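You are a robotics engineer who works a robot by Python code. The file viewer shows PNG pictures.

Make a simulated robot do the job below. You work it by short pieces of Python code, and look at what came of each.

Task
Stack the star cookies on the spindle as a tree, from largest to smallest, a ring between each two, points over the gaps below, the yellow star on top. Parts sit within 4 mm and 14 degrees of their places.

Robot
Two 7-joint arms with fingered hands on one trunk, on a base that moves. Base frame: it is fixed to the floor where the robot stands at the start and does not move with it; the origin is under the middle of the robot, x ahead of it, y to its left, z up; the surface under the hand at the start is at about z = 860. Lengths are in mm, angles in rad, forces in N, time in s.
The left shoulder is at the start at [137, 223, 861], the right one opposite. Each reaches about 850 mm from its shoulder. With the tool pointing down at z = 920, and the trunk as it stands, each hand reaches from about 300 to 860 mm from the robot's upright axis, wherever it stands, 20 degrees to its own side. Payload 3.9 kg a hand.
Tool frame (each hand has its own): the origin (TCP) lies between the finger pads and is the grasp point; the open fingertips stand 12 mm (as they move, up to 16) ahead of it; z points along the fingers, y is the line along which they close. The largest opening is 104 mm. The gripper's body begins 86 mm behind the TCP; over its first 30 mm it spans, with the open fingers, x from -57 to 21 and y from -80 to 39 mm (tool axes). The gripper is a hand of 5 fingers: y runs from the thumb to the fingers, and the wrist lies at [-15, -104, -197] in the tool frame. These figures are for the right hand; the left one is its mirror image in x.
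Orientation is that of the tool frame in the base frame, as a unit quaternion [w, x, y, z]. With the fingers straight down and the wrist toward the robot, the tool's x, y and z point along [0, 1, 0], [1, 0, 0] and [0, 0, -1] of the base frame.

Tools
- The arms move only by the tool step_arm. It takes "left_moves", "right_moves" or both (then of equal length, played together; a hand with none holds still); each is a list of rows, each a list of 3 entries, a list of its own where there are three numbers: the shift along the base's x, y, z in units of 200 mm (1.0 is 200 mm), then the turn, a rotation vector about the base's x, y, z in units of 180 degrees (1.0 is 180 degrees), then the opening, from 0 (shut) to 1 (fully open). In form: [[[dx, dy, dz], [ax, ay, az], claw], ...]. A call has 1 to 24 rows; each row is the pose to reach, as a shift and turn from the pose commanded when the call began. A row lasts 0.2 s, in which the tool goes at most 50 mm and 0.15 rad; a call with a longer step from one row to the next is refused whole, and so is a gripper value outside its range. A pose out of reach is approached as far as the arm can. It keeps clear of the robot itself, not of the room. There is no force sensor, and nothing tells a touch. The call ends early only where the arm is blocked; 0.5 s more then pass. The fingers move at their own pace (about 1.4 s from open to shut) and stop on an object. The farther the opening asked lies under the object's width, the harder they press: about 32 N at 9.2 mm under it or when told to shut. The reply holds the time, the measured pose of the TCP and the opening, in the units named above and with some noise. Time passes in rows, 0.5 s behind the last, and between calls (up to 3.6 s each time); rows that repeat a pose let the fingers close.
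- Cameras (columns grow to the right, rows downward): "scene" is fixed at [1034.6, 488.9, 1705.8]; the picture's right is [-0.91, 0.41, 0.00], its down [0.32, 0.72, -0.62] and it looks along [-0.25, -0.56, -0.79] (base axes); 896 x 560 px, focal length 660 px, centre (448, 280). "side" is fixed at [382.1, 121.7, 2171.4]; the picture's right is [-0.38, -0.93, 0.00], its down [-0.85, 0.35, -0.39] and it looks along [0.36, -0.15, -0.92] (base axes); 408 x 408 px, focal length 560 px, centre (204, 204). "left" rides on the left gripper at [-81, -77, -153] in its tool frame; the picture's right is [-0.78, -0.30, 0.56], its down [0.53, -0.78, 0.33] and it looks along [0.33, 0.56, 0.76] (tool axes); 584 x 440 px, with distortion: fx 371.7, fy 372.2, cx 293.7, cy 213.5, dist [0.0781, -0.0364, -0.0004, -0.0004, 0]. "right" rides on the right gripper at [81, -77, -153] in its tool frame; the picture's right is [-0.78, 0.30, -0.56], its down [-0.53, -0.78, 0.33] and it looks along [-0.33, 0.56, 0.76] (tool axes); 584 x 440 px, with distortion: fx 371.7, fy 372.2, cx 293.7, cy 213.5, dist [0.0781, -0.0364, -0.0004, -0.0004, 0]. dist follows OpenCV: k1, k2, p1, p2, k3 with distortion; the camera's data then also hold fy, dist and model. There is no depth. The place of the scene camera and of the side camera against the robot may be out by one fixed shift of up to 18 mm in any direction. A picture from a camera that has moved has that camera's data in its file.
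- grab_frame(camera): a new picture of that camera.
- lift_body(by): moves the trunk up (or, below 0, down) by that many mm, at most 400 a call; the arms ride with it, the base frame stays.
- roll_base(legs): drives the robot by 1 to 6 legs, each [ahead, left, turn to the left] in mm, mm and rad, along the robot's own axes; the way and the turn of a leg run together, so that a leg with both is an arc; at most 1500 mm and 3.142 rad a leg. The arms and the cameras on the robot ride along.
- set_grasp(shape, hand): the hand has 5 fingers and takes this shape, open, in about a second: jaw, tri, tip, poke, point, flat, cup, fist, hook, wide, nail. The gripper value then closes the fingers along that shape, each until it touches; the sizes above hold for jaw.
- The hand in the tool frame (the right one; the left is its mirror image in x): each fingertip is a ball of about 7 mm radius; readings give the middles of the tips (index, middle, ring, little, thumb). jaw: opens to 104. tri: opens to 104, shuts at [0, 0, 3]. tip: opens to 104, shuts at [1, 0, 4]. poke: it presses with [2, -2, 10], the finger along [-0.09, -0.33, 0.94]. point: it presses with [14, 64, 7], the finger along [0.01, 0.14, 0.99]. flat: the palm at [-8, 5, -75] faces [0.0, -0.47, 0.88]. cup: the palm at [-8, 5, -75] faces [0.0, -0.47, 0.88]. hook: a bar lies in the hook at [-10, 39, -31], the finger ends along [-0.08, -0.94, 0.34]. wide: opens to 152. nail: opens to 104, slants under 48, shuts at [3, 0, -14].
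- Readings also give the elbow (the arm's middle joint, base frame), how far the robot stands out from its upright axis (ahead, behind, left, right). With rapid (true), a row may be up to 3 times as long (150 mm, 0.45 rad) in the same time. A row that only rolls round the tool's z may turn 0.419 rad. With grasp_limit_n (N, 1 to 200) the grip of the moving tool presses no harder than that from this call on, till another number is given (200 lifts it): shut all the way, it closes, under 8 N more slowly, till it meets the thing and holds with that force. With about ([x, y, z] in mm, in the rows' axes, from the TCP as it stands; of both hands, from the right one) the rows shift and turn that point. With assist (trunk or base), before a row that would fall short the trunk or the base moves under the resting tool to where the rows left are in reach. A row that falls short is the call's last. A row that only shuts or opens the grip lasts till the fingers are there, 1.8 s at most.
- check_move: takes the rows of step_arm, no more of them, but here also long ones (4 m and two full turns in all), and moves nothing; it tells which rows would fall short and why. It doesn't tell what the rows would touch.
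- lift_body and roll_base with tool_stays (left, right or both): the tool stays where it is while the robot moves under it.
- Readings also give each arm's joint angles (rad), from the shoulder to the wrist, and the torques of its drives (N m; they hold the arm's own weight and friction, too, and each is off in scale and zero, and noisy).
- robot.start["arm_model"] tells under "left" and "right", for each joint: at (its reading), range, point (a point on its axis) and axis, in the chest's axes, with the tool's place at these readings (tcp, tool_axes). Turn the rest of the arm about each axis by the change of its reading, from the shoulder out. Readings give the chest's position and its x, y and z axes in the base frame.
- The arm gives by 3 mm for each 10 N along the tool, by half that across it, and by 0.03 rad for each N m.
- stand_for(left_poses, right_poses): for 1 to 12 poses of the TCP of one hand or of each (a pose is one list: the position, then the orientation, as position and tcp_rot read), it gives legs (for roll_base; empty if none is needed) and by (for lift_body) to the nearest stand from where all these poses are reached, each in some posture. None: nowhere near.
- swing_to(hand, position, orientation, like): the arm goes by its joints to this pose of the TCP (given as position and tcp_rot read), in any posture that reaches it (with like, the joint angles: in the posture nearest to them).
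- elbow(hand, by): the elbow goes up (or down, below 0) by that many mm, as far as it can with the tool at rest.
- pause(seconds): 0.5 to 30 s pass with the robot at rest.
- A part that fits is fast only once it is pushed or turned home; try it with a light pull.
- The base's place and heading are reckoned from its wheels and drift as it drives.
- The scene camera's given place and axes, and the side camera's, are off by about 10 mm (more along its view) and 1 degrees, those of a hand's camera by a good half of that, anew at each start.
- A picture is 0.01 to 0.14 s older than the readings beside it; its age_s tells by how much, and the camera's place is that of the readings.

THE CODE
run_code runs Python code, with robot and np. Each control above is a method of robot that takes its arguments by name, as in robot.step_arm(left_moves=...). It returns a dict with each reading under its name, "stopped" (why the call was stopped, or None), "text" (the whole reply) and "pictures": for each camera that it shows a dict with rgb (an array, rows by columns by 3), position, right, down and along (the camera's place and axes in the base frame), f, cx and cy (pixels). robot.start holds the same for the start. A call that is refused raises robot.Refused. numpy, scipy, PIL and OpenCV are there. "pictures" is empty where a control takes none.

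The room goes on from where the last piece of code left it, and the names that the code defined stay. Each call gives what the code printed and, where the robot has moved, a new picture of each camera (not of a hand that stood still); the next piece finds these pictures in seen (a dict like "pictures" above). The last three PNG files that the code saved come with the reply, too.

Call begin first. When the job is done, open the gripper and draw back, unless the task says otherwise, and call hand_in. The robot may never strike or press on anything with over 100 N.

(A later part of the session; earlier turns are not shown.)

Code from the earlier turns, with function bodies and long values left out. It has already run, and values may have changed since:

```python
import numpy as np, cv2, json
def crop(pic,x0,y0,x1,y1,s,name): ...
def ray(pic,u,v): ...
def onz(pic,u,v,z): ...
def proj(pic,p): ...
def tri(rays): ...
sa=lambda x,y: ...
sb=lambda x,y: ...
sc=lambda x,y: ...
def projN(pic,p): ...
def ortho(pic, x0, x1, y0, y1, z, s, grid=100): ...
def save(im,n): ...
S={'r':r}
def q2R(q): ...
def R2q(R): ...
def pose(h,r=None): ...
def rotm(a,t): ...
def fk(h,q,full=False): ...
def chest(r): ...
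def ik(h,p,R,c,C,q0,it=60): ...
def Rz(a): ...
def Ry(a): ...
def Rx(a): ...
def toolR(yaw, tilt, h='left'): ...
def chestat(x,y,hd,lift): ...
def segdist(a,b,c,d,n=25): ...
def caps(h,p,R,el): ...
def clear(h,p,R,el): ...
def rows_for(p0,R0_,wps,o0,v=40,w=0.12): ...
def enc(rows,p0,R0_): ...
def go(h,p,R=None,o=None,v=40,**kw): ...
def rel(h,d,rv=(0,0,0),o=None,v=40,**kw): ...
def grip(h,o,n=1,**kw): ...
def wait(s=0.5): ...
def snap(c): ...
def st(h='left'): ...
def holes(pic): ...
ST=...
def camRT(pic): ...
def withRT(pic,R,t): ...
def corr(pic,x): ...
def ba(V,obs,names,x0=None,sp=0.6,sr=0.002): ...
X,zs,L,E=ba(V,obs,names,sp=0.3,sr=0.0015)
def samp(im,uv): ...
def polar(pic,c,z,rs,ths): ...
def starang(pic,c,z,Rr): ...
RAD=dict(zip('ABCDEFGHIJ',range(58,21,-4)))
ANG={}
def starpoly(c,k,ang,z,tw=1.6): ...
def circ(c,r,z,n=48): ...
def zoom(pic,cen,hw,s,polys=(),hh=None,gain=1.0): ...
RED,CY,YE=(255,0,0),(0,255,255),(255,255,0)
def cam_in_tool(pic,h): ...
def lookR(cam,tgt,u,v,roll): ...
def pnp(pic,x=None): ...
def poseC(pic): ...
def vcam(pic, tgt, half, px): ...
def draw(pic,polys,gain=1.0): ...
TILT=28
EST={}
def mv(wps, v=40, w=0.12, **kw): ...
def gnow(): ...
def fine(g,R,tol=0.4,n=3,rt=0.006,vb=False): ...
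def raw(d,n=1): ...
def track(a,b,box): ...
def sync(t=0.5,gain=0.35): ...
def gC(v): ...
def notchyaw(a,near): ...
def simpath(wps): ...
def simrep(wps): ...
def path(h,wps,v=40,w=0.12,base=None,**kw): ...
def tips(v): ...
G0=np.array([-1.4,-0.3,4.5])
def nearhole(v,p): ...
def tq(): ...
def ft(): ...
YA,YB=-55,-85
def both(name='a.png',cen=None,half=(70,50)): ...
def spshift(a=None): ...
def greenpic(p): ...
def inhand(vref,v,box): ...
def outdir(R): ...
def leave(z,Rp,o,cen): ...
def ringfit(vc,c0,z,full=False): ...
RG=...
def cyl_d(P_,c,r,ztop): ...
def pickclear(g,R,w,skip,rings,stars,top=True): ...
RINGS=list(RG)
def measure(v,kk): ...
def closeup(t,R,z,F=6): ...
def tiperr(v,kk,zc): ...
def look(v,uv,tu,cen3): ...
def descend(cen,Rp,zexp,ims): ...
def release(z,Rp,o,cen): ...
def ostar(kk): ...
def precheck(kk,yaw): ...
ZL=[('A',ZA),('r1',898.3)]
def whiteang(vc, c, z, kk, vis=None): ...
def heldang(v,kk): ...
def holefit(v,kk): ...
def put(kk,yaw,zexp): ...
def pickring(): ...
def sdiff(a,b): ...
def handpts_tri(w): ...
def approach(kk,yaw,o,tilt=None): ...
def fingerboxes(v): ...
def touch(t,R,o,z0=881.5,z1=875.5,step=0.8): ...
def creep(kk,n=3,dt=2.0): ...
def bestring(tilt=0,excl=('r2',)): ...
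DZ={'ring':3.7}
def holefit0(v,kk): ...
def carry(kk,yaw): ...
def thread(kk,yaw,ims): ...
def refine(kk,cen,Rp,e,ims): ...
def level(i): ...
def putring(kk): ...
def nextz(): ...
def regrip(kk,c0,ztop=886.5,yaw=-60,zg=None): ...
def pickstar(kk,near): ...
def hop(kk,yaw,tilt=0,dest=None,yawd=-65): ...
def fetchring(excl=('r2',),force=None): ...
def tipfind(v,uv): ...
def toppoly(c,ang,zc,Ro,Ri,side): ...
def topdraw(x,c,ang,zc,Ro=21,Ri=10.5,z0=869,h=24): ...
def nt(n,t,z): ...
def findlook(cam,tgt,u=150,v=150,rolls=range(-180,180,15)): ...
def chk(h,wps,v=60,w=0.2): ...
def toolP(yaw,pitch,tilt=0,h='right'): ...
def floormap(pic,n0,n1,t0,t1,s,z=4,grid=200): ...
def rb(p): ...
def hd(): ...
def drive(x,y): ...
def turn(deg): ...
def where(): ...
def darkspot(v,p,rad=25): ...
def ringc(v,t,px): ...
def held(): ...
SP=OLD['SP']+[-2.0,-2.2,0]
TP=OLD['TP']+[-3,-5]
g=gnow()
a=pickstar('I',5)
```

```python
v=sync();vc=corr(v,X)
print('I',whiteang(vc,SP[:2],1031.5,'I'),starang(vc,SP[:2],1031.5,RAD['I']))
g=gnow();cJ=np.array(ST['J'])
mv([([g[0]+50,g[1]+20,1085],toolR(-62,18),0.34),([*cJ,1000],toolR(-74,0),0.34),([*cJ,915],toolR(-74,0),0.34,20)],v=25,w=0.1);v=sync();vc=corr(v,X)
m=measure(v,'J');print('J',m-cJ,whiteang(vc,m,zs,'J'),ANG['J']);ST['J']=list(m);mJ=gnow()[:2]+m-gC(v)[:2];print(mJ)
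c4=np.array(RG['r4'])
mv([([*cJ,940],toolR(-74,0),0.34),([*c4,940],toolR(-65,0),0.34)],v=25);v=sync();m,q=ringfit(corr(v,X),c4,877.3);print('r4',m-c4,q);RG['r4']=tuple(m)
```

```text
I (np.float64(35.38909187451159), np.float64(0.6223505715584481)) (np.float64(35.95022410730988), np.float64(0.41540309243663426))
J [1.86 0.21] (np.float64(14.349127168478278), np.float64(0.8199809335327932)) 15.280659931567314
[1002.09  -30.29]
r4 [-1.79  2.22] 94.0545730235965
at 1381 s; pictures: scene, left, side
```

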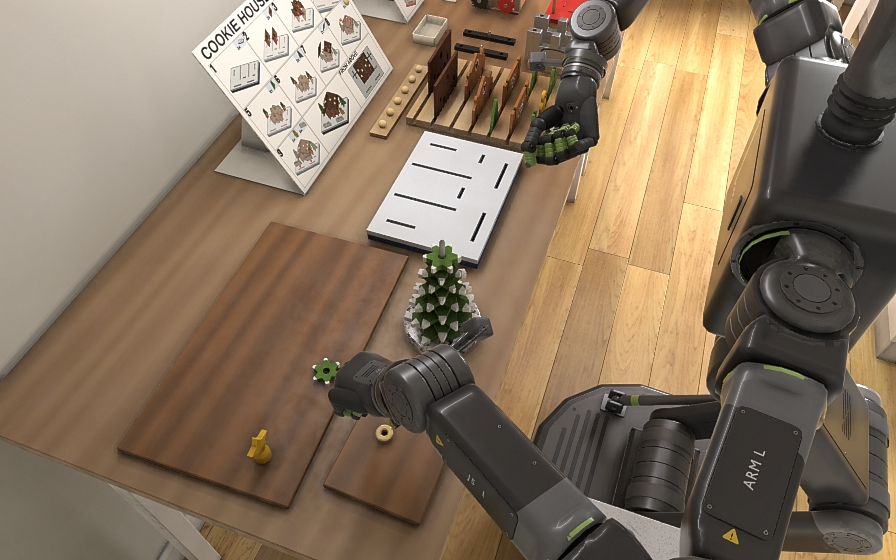

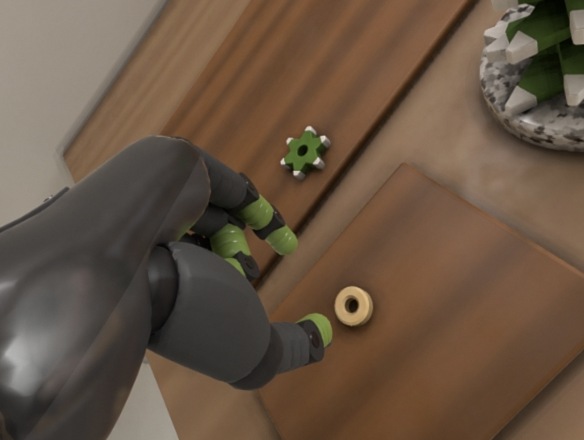

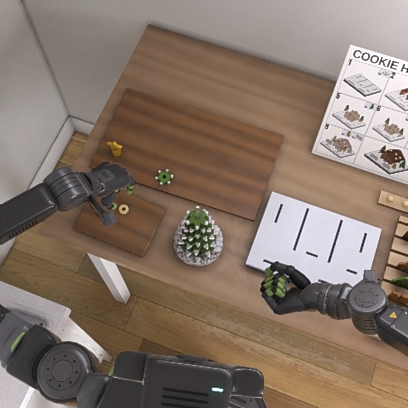

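```python
for tl in (0,TILT):
    R_=toolR(-75,tl);print(clear('left',np.array([*mJ,884])-R_@G0,R_,np.array(S['r']['left_elbow'])))
DZ['ring']=-0.2
t,R=approach('r4',-65,0.34,0);z=touch(t,R,0.34)
mv([([*t,z+0.7],R,0.34)],v=3)
grip('left',0.0,grasp_limit_n=2.5);va=sync(1.0,gain=0);f=ft();print(f.ravel())
if f[0,1]-f[1,1]<38:
    mv([([*t,z+4],R,0,2),([*t,z+15],R,0,5)]);vb=sync(0.5,gain=0);vc_,dd=creep('r4',2,3.0);print(holefit(vc_,'r4'))
    save(np.hstack([zoom(x,(300,283),50,4) for x in (va,vb,vc_)]),'b.png')
```

```text
{'fore': 161, 'wrist': 155, 'cam': 84, 'hand': 160}
{'fore': 249, 'wrist': 211, 'cam': 164, 'hand': 188}
r4 aim [ 0.99 -0.14] [0.99 0.07] elbow [847.3, 475.3, 1166.5]
  z 880.8 stated 882.5 dtq [ 0.53  0.16 -0.08] index [-0.   -0.04] thumb [-0.01  0.04]
  z 880.0 stated 881.2 dtq [ 0.97 -0.12 -0.1 ] index [ 0.01 -0.08] thumb [-0.02  0.04]
  z 879.2 stated 879.8 dtq [ 0.9   0.03 -0.05] index [ 0.07 -0.04] thumb [-0.01  0.06]
  z 878.4 stated 879.7 dtq [-0.03 -0.04 -0.01] index [ 0.05 -0.07] thumb [-0.02  0.06]
  z 877.6 stated 878.6 dtq [ 0.79  0.22 -0.08] index [ 0.08 -0.08] thumb [0.02 0.11]
  z 876.8 stated 878.1 dtq [1.23 0.74 0.11] index [-0.08  0.  ] thumb [-0.    0.11]
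[  0.7  15.3   4.9   0.  -19.6   3. ]
  hold [301.51 284.18] w 20.1 gap 34.9
  hold [301.48 284.04] w 20.1 gap 34.9
(array([-0.81,  0.39]), np.float64(0.8453745985894529), array([301.48, 284.04]))
at 1400 s; pictures: scene, left, side, b.png
```

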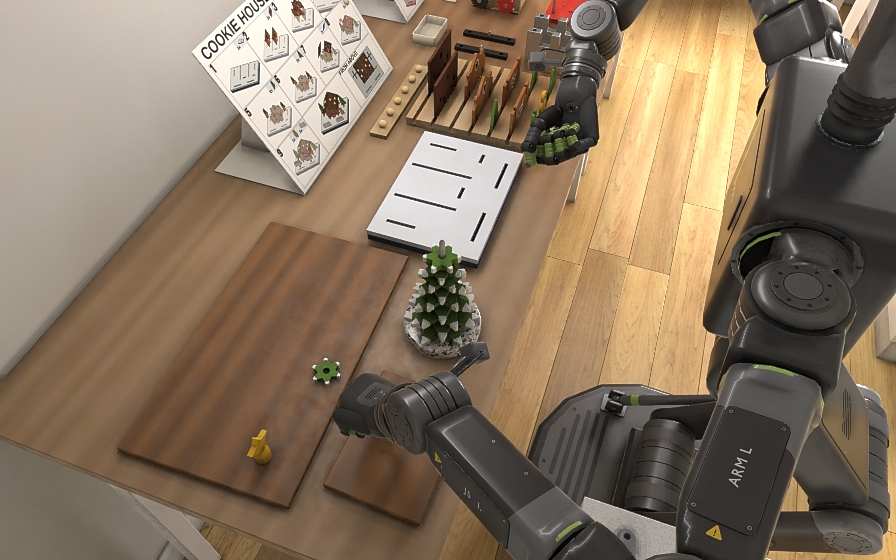

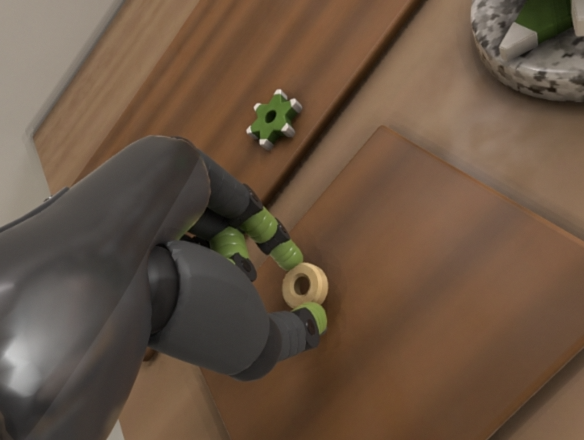

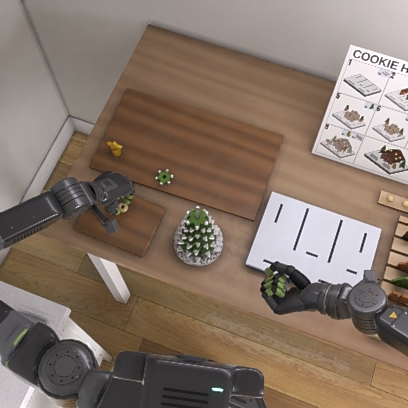

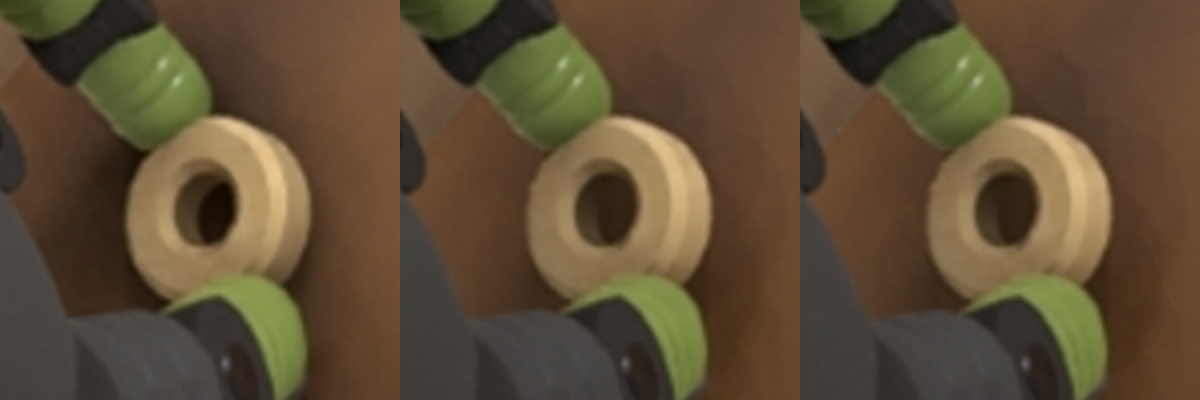

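```python
off=holefit(vc_,'r4')[0];d=mJ-off
mv([([*d,z+16],R,0,12)],w=0.08);va=sync(0.5,gain=0.3);print(gC(va),gnow(),holefit(va,'r4'))
vc=corr(va,X)
save(zoom(vc,(305,290),55,6,[(circ(ST['J'],RAD['J'],zs),CY),(circ(ST['J'],12,zs),CY)]),'a.png')
```

```text
[1001.43  -31.55  895.03] [1002.46  -30.94  893.47] (array([-0.83,  0.25]), np.float64(0.8393777871427188), array([301.52, 283.76]))
at 1403 s; pictures: scene, left, side, a.png
```

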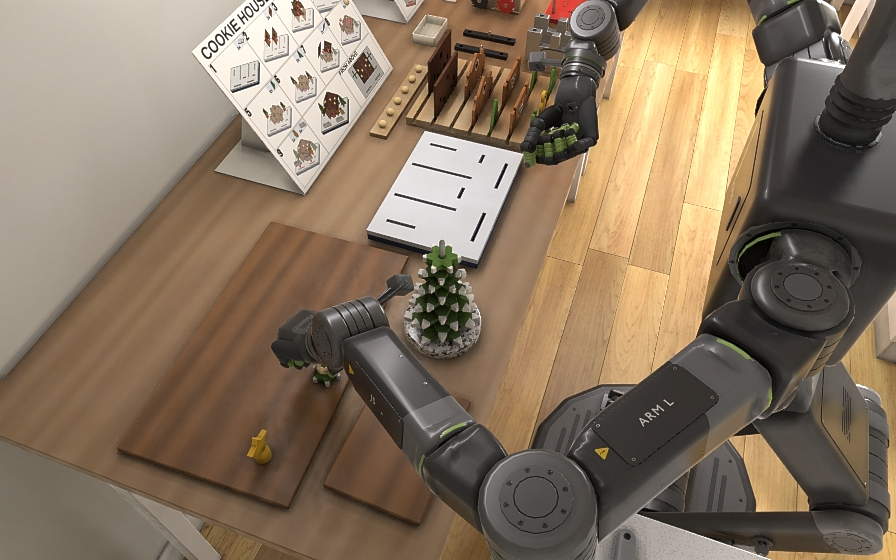

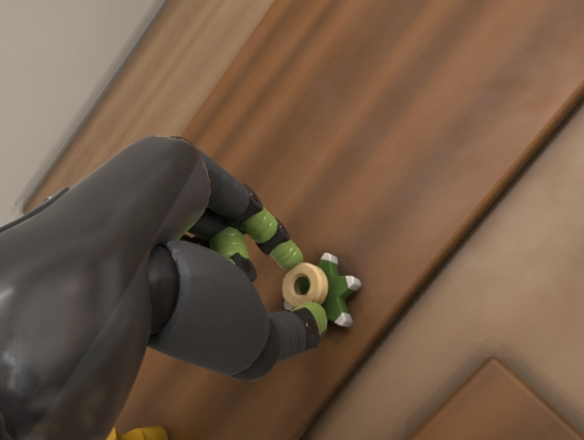

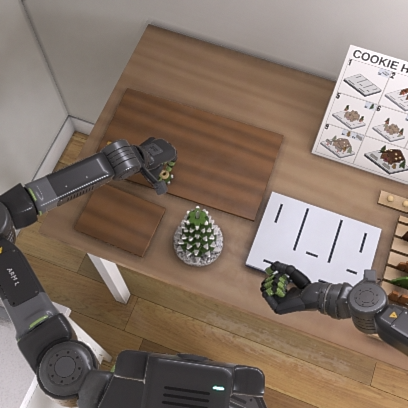

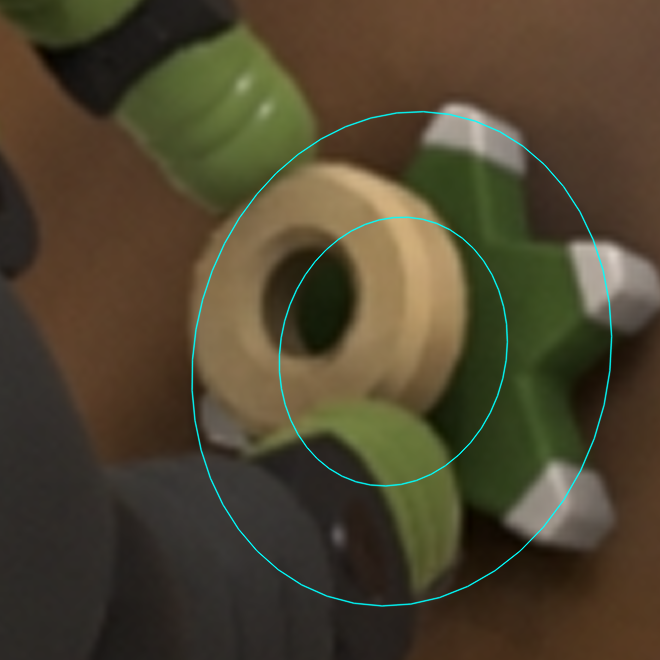

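```python
d=d+np.array([0.5,0.8])
mv([([*d,z+10.2],R,0,2)]);va=sync(0.5,gain=0);grip('left',0.38);vb=sync(gain=0)
m5,q=ringfit(corr(vb,X),ST['J'],886.5);print(m5-ST['J'],q,gC(vb))
save(np.hstack([zoom(x,(305,290),50,4.5) for x in (va,vb)]),'a.png')
```

```text
[ 1.53 -0.06] 73.38392754765043 [1004.95  -30.29  886.73]
at 1407 s; pictures: scene, left, side, a.png
```

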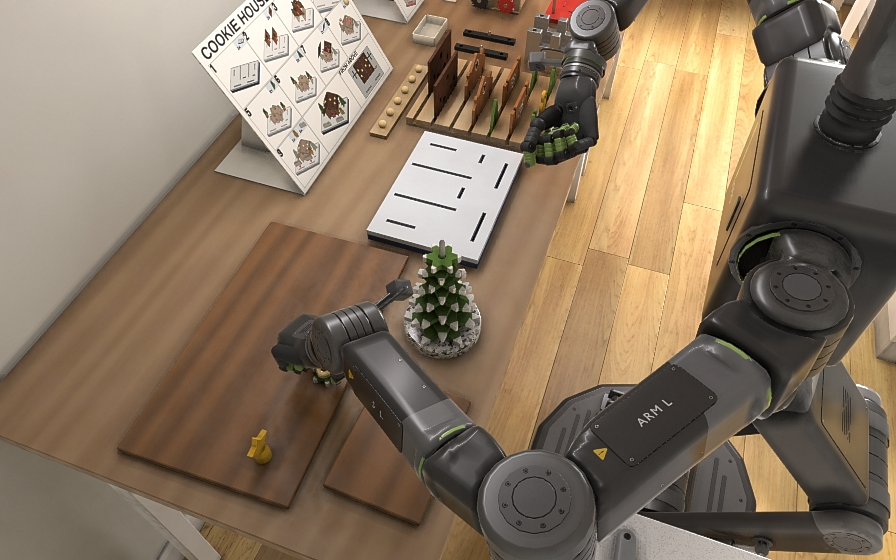

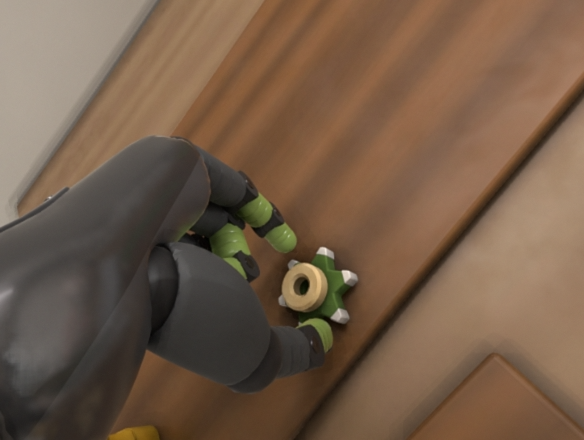

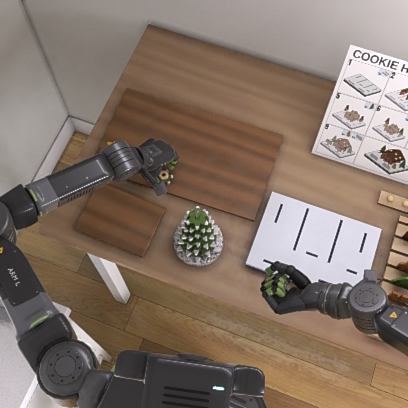

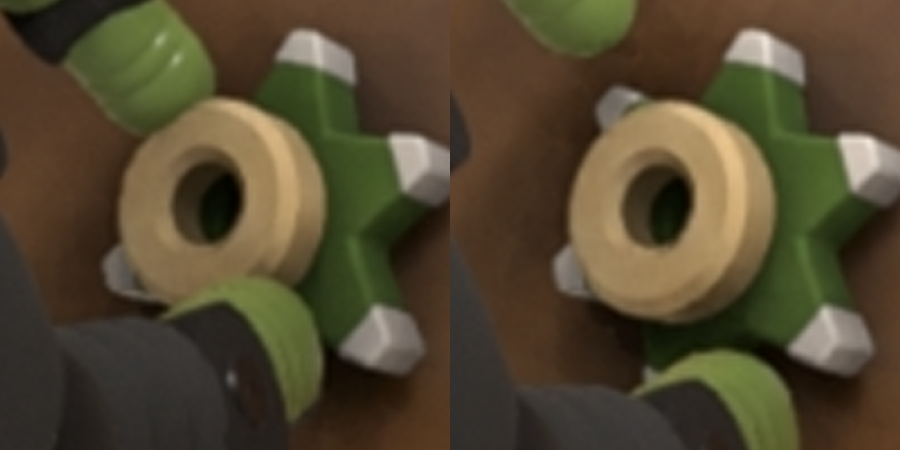

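```python
regrip('r4',m5,yaw=-75.5,zg=884.1);where()
```

```text
regrip aim [-0.57  0.19 -0.03 -1.7 ]
  lateral -0.5
  hold [291.8  280.35] w 19.6 gap 33.0
  hold [291.75 280.5 ] w 19.6 gap 33.0
  hold [291.74 280.35] w 18.6 gap 33.0
  right_position 534 376 1095.4;  right_elbow 372 -62 1326.8;  left_position 732 691 893.9;  left_elbow 400 870 1116.7;  chest position 159 393 1176.9;[-292.0, 100.0] [618.0, 372.0, 551.0, 524.0] [ 1.31  0.98 -1.44  1.15  2.2  -0.98 -0.47]
at 1426 s; pictures: scene, left, side, b.png
```

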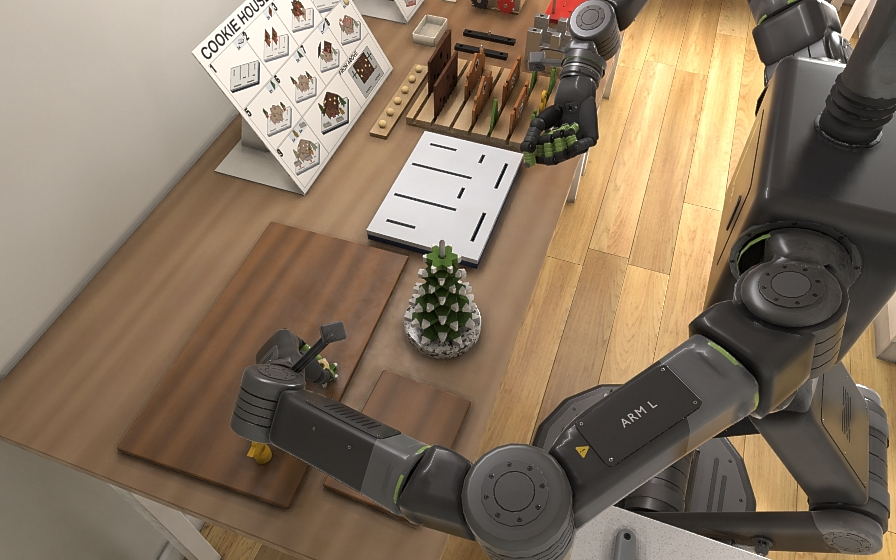

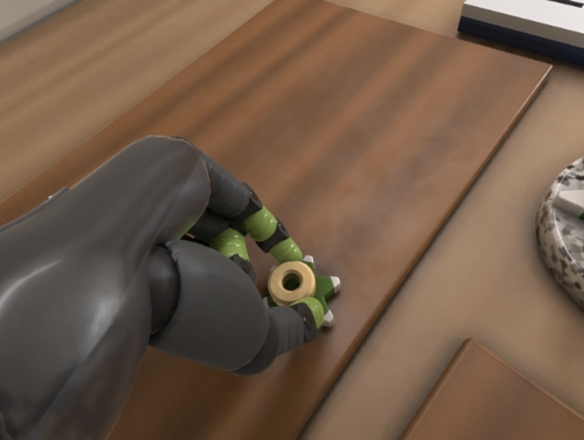

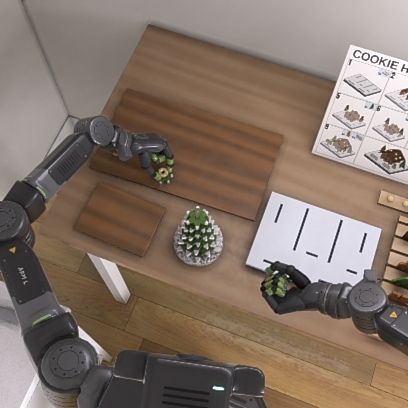

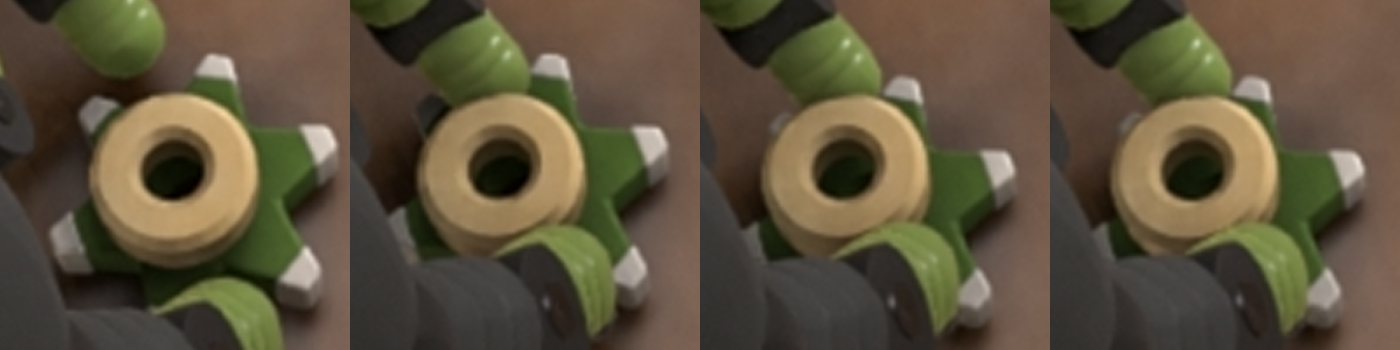

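```python
print(ft().ravel(),holefit(S['v'],'r4'))
v,dd=creep('r4',4,5.0);print(ft().ravel(),holefit(v,'r4'),dd)
vc=corr(v,X);tp=tips(v)
save(zoom(vc,(300,285),45,8,[(tp[0],RED),(tp[1],RED),(gC(v),CY)]),'a.png')
```

```text
[ -0.2  15.8   4.   -0.2 -17.2   2.4] (array([ 3.74, -0.46]), np.float64(0.9732239672169917), array([291.74, 280.35]))
  hold [292.57 279.94] w 18.1 gap 33.0
  hold [292.62 279.76] w 18.1 gap 33.0
  hold [292.97 280.47] w 17.8 gap 32.6
  hold [291.62 279.69] w 18.8 gap 32.9
[ -0.2  15.8   4.    0.  -17.1   3.2] (array([ 3.79, -0.82]), np.float64(0.9720298870710968), array([291.62, 279.69])) 0.9815793246669522
at 1446 s; pictures: scene, side, a.png
```

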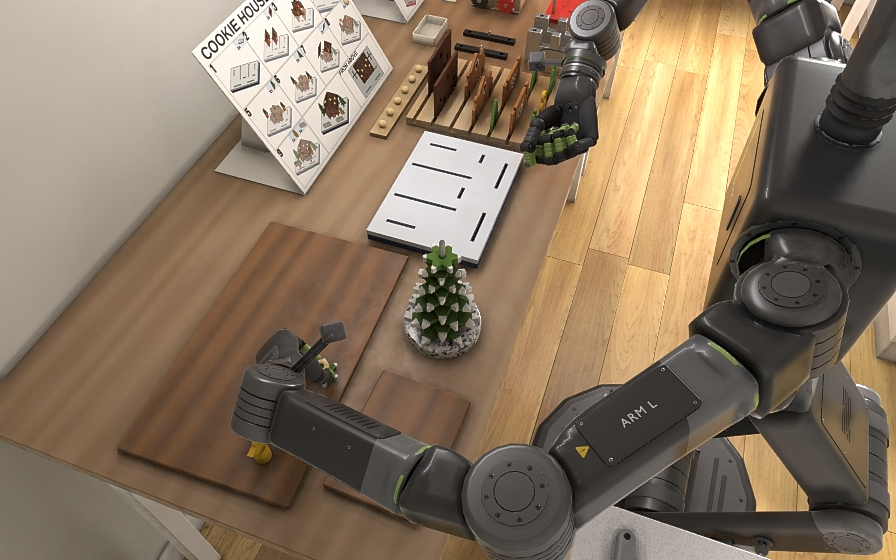

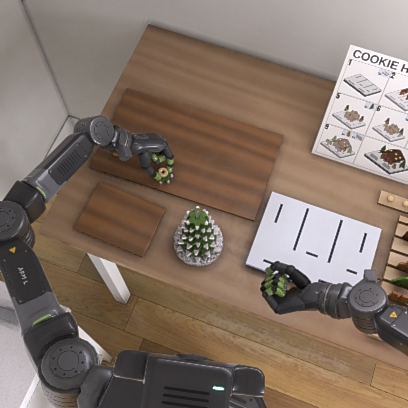

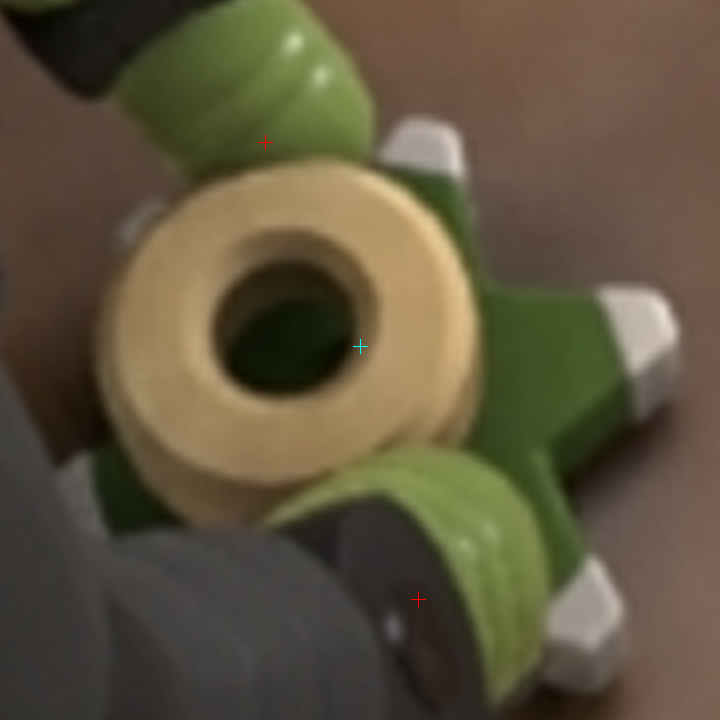

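```python
putring('r4');RINGS.clear();where();print(ZL[-2:])
```

```text
held [3.53 0.3 ] q 0.88 [292.32 279.37] 19.2
  hole off [3.72 0.85] q 0.87 tip-hole [-0.1  -0.86] bright 160
  right_position 533 376 1095.7;  right_elbow 372 -63 1329.4;  left_position 613 601 1107.9;  left_elbow 312 924 1202.6;  chest position 158 393 1181.0;[-292.0, 100.0] [481.0, 370.0, 604.0, 524.0] [ 1.78  1.31 -1.44  2.08  1.68 -1.02  0.83]
[('I', 1031.3), ('r4', 1041.6)]
at 1463 s; pictures: scene, left, side, put_ring.png
```

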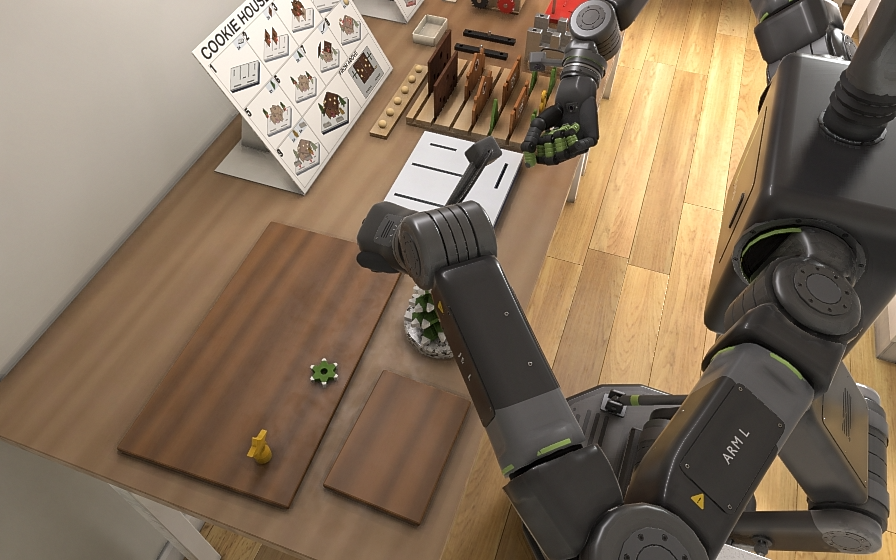

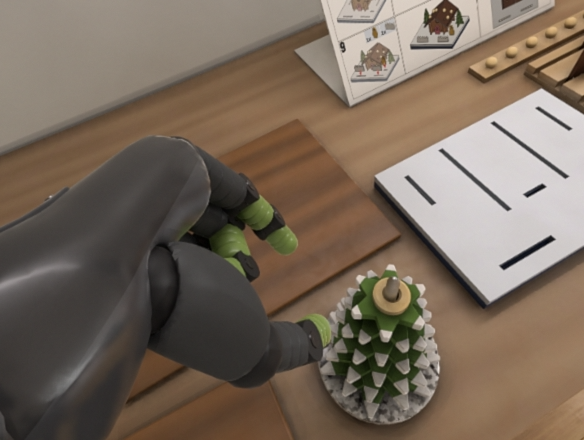

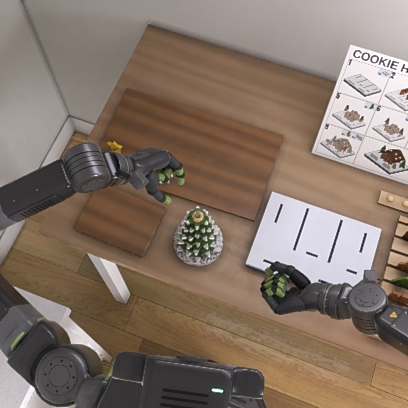

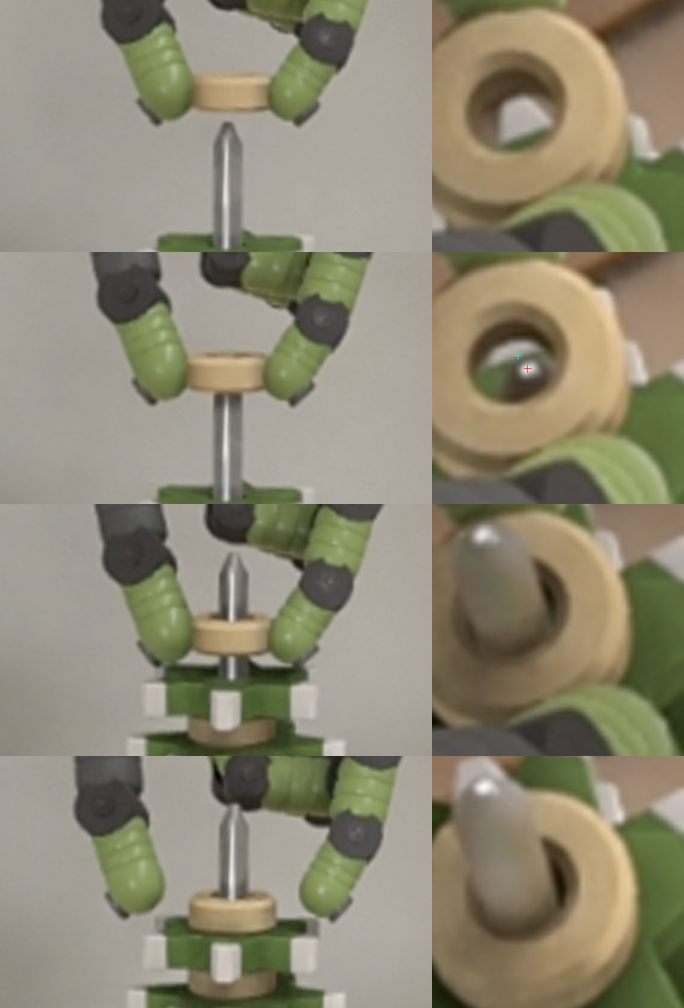

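```python
g=gnow();cJ=np.array(ST['J'])+[3,0];Rj=toolR(-75,TILT)
mv([([g[0]+50,g[1]+15,1095],toolR(-62,TILT),0.4),([*cJ,1000],Rj,0.4),([*cJ,930],Rj,0.4,20)],v=25,w=0.1);v=sync();vc=corr(v,X)
ST['J']=list(cJ);m=measure(v,'J');aj=whiteang(vc,m,zs,'J');print('J',m-cJ,aj,ANG['J']);ST['J']=list(m);ANG['J']=aj[0]
a=pickstar('J',-74);where()
```

```text
Traceback (most recent call last):
  File "code132", line 3, in <module>
    ST['J']=list(cJ);m=measure(v,'J');aj=whiteang(vc,m,zs,'J');print('J',m-cJ,aj,ANG['J']);ST['J']=list(m);ANG['J']=aj[0]
                                         ~~~~~~~~^^^^^^^^^^^^^
  File "code44", line 4, in whiteang
    Rr=RAD[kk];ths=np.arange(0,360,0.5);a=polar(vc,c,z,np.linspace(0.84*Rr,0.93*Rr,4),ths)
                                          ~~~~~^^^^^^^^^^^^^^^^^^^^^^^^^^^^^^^^^^^^^^^^^^^
  File "code14", line 15, in polar
    return samp(pic['rgb'],projN(pic,np.stack([c[0]+Rr*np.cos(T),c[1]+Rr*np.sin(T),np.full_like(Rr,z)],-1)))
                                               ~^^^
TypeError: 'NoneType' object is not subscriptable
at 1467 s; pictures: scene, left, side
```

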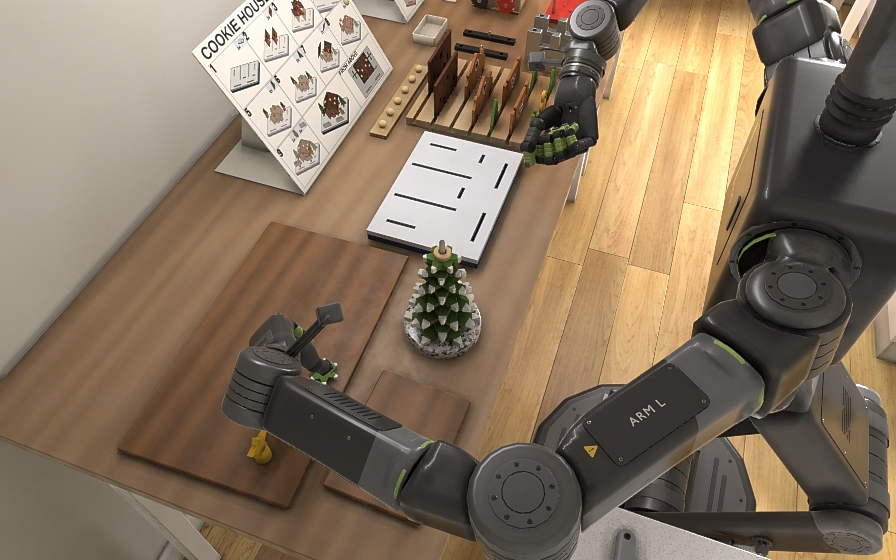

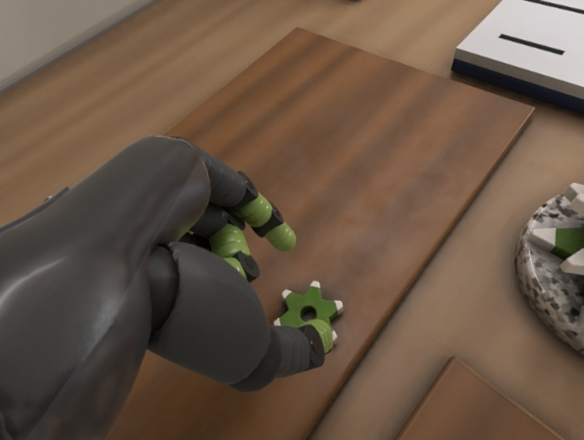

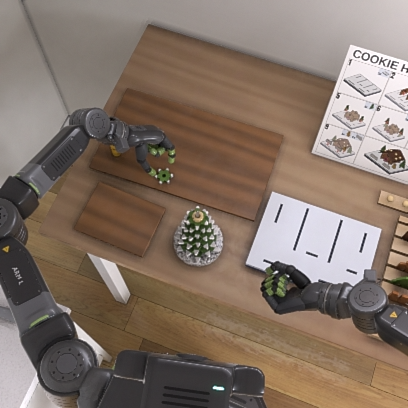

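```python
mv([([*cJ,902],Rj,0.4,10)]);v=sync();vc=corr(v,X)
m=measure(v,'J');aj=whiteang(vc,m,zs,'J');print('J',m-cJ,aj,ANG['J']);ST['J']=list(m);ANG['J']=aj[0]
a=pickstar('J',-74);where()
```

```text
J [ 1.01 -1.07] (np.float64(12.380686417422252), np.float64(0.8833328572013829)) 15.280659931567314
J yaw -77.6 ik 0.000 margin 0.81 elbow [ 883.  315. 1059.] {'fore': 243, 'wrist': 218, 'cam': 171, 'hand': 193}
J aim [-0.78 -0.06] [-0.92 -0.74] elbow [899.0, 322.5, 1117.1]
  z 880.8 stated 881.5 dtq [1.11 0.12 0.03] index [-0.03 -0.03] thumb [ 0.03 -0.04]
  z 880.0 stated 880.8 dtq [0.81 0.1  0.04] index [-0.01 -0.06] thumb [0.15 0.19]
  z 879.2 stated 880.5 dtq [ 0.81 -0.04 -0.02] index [ 0.01 -0.04] thumb [-0.38  0.06]
  z 878.4 stated 880.0 dtq [ 1.19 -0.01  0.14] index [ 0.02 -0.04] thumb [-0.26  0.05]
  z 877.6 stated 879.2 dtq [2.2  0.64 0.  ] index [0.04 0.03] thumb [-0.03  0.65]
  hold [299.61 283.84] w 23.4 gap 40.6
  hold [299.02 283.93] w 23.2 gap 41.6
  hold [299.35 283.83] w 23.4 gap 41.6
in hand -1.1 0.88
  right_position 535 377 1095.3;  right_elbow 373 -62 1326.8;  left_position 735 691 888.2;  left_elbow 409 861 1119.8;  chest position 160 393 1178.5;[-292.0, 100.0] [623.0, 371.0, 543.0, 524.0] [ 1.31  0.94 -1.46  1.08  2.23 -1.02 -0.54]
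at 1488 s; pictures: scene, left, side, b.png
```

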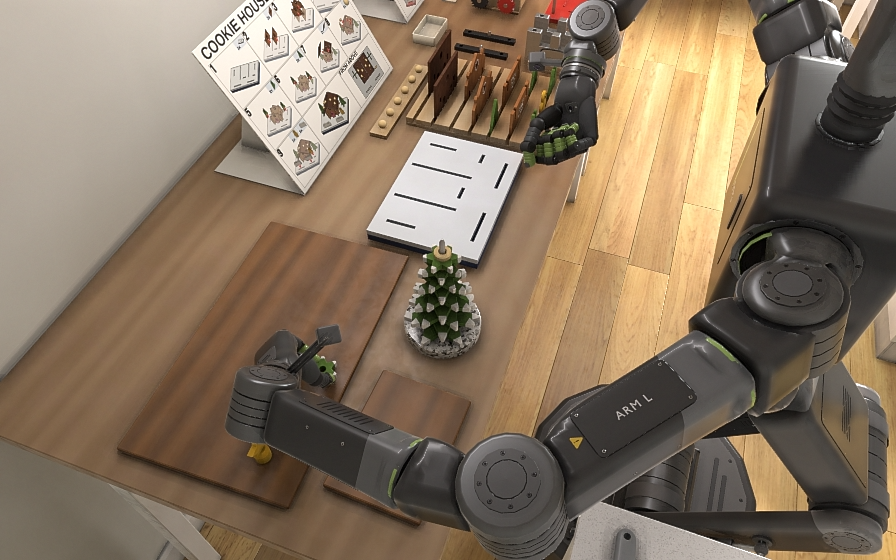

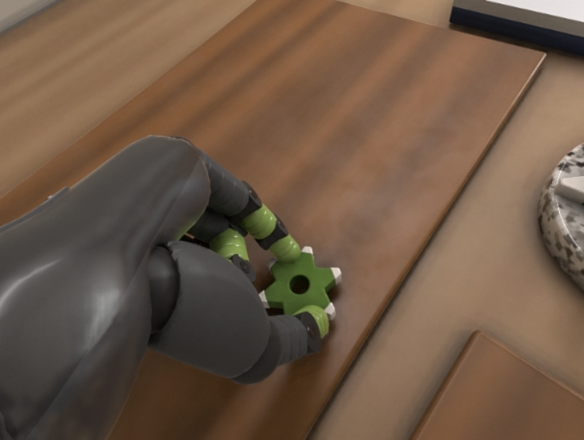

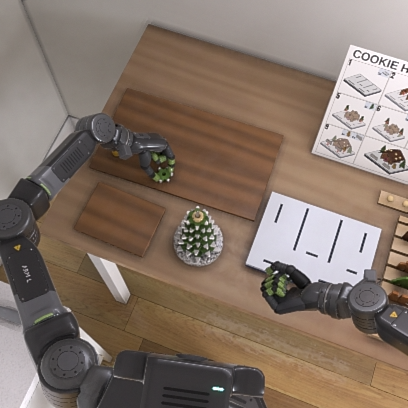

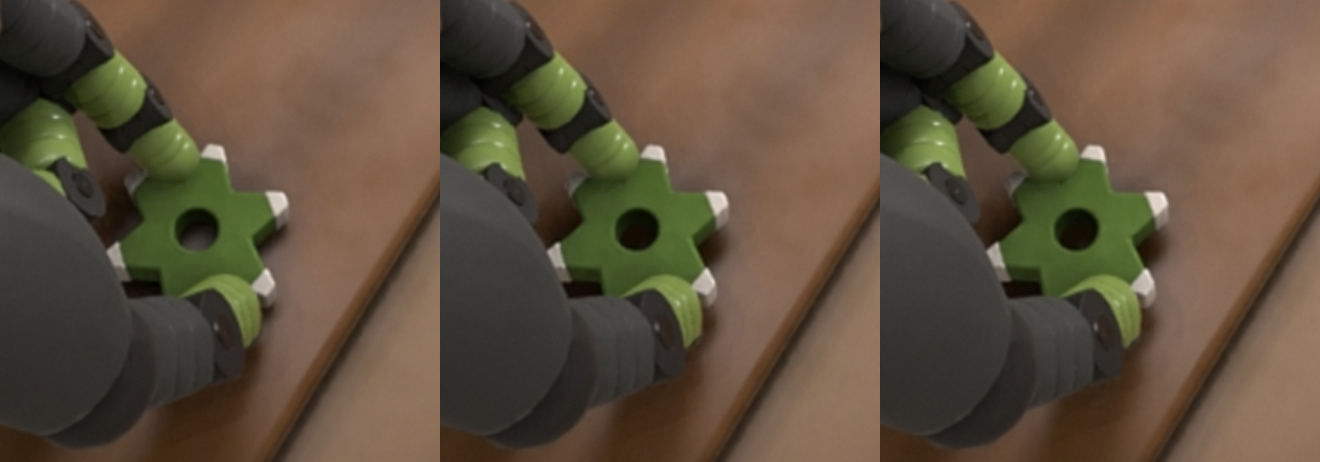

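```python
def descend(cen,Rp,zexp,ims):
    mv([([*cen,1066],Rp,0,2),([*cen,zexp+7],Rp,0,3)]);v=sync(0,gain=0);ims.append(look(v,None,None,[*cen,1055]))
    mv([([*cen,zexp+3.5],Rp,0,3)]);sync(0.5,gain=0);t0=tq();z=zexp+1.5
    while True:
        mv([([*cen,z],Rp,0)],v=3);v=sync(0,gain=0);d=t0-tq();print('  z',round(z,1),'stated',gC(v).round(1),'dtq',d[[0,2,5]])
        if d[5]>0.17 or (d[0]>1.0 and d[2]>0.7) or z<=zexp-2.4: break
        z-=1.0
    ims.append(look(v,None,None,[*cen,z]));return z
put('J',YB-a,nextz());where();print(ZL[-2:])
v=sync();vc=corr(v,X);print('J',whiteang(vc,SP[:2],1049.5,'J'),starang(vc,SP[:2],1049.5,RAD['J']))
```

```text
held [ 0.56 -0.54] q 0.88 [298.94 283.51] 23.4
  hole off [ 0.56 -0.48] q 0.84 tip-hole [0.68 0.62] bright 124
  z 1051.6 stated [ 810.1  -40.9 1054.4] dtq [1.08 0.21 0.35]
J seated at 1051.6 width 25.3
  right_position 534 377 1095.8;  right_elbow 376 -61 1325.1;  left_position 643 593 1116.1;  left_elbow 376 892 1207.5;  chest position 160 393 1180.7;[-292.0, 100.0] [536.0, 370.0, 574.0, 524.0] [ 1.73  1.09 -1.41  1.66  2.11 -1.19  0.07]
[('r4', 1041.6), ('J', 1052.3)]
J (np.float64(9.369178222670381), np.float64(0.6773506339822201)) (np.float64(8.27140540074708), np.float64(0.3967535401181323))
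at 1504 s; pictures: scene, left, side, put_star.png
```

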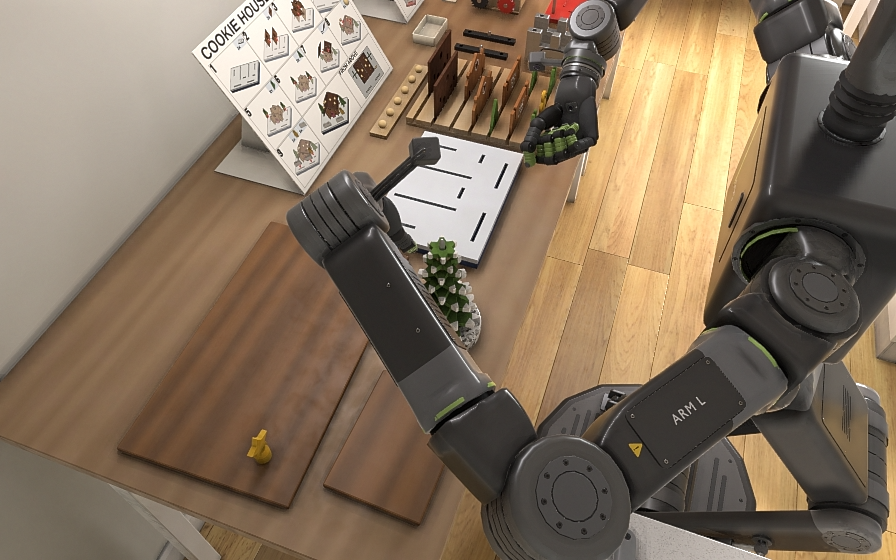

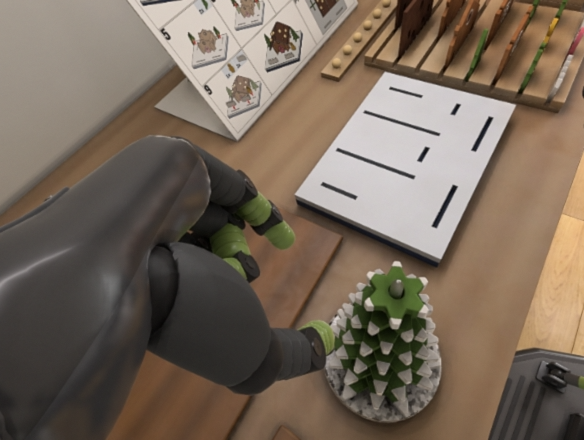

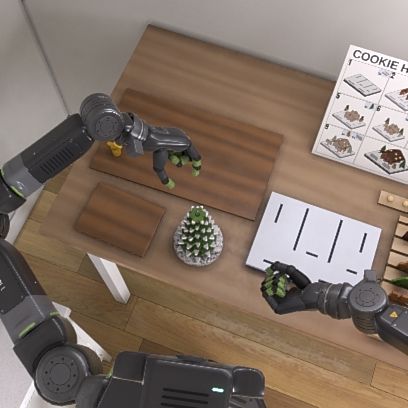

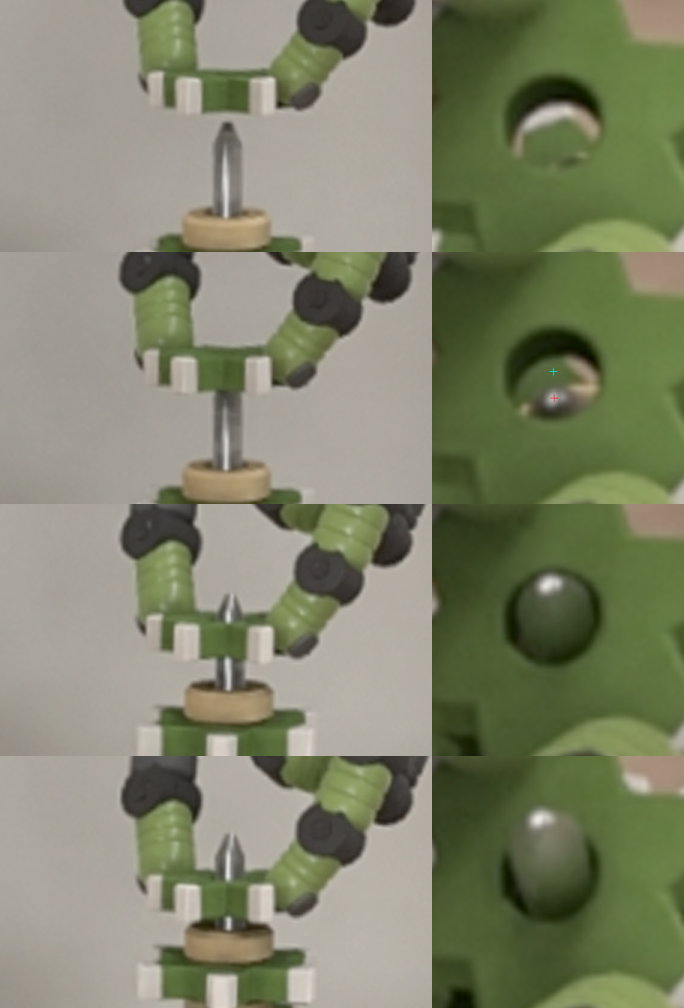

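```python
a_=snap('right');A=draw(vcam(a_,[*SP[:2],1035],(55,45),8),[],1.3);save(A,'a.png')
print(TP)
g=gnow();Rt=toolR(-42,0);cT=np.array(TP)
print(chk('left',[(np.array([*cT,1050])-Rt@G0,Rt,0.3),(np.array([*cT,906])-Rt@G0,Rt,0.3)]))
mv([([g[0]+60,g[1]+20,1110],toolR(-70,18),0.4),([*(cT+[10,0]),1030],Rt,0.4),([*(cT+[10,0]),975],Rt,0.4,20)],v=25,w=0.1);v=sync();vT1=v;where()
```

```text
[1122.   57.]
every row is in reach
  right_position 534 378 1095.8;  right_elbow 374 -62 1325.0;  left_position 759 841 978.7;  left_elbow 357 904 1186.6;  chest position 158 392 1183.8;[-298.0, 93.0] [623.0, 368.0, 579.0, 524.0] [ 1.64  1.17 -1.64  1.39  1.37 -0.93  0.38]
at 1508 s; pictures: scene, left, side, a.png
```

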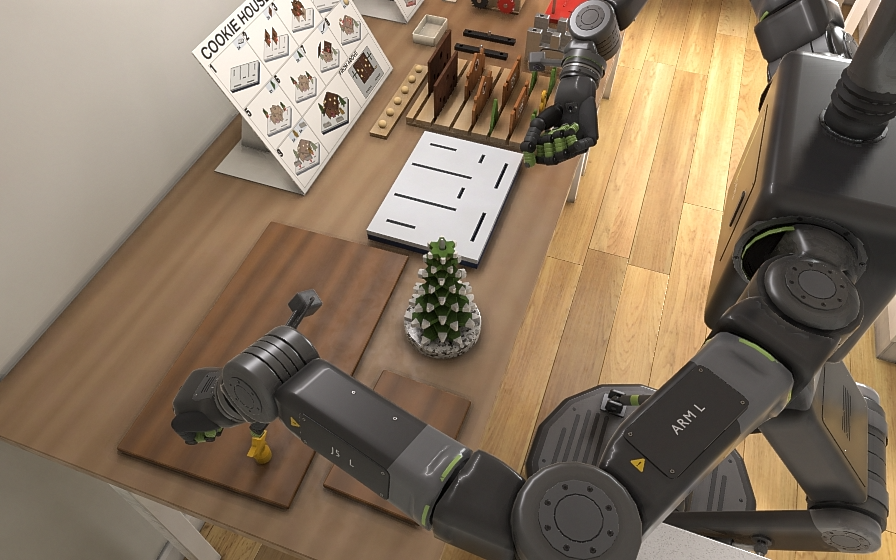

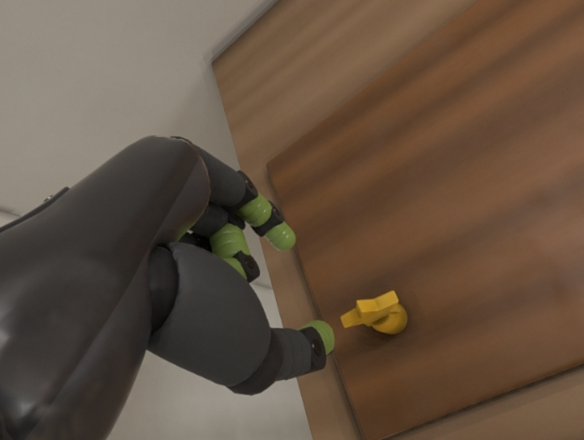

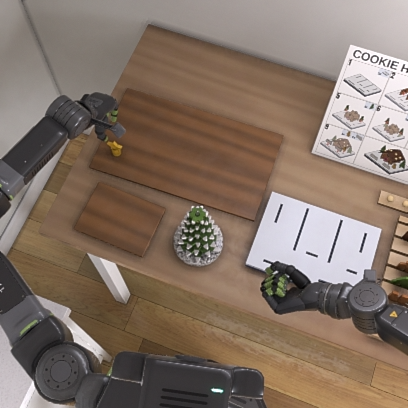

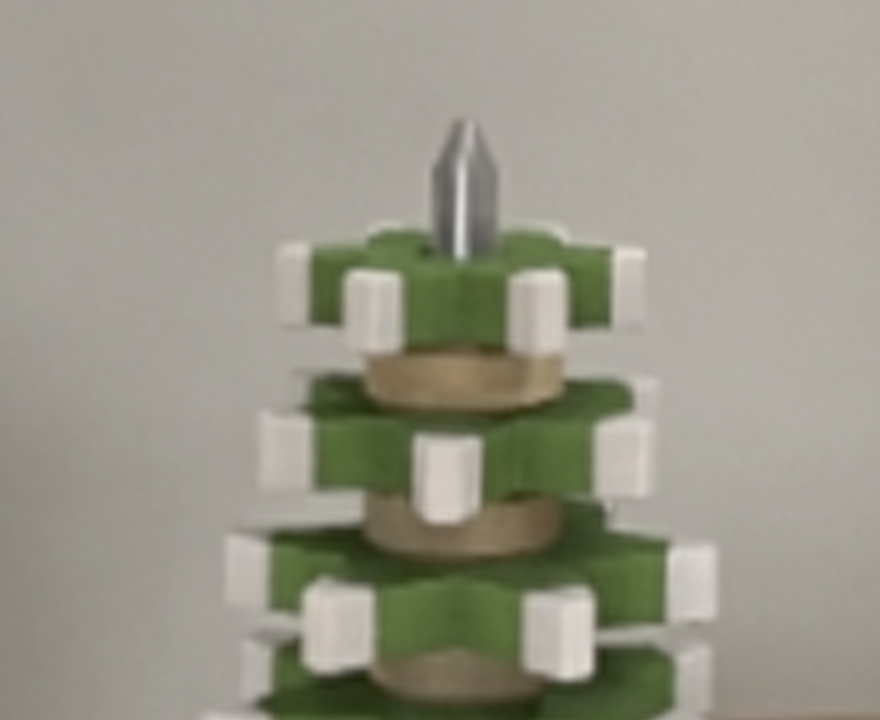

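```python
def topfit(vs,x0):
    # silhouette fit of plate + socket to the yellow mask
    data=[]
    for v in vs:
        vc=corr(v,X);im=v['rgb'].astype(float)
        y=np.clip(((im[...,0]+im[...,1])/2-im[...,2]-85)/30,0,1)*(im[...,0]>im[...,1]);data.append((vc,y))
    return data
vc=corr(v,X)
ims=[topdraw(vc,cT,a_,905.5,20.5,10.5,869,21) for a_ in (48,)]
save(np.hstack(ims+[zoom(vc,[*cT,897],70,4)]),'a.png')
```

```text
at 1508 s; pictures: a.png
```

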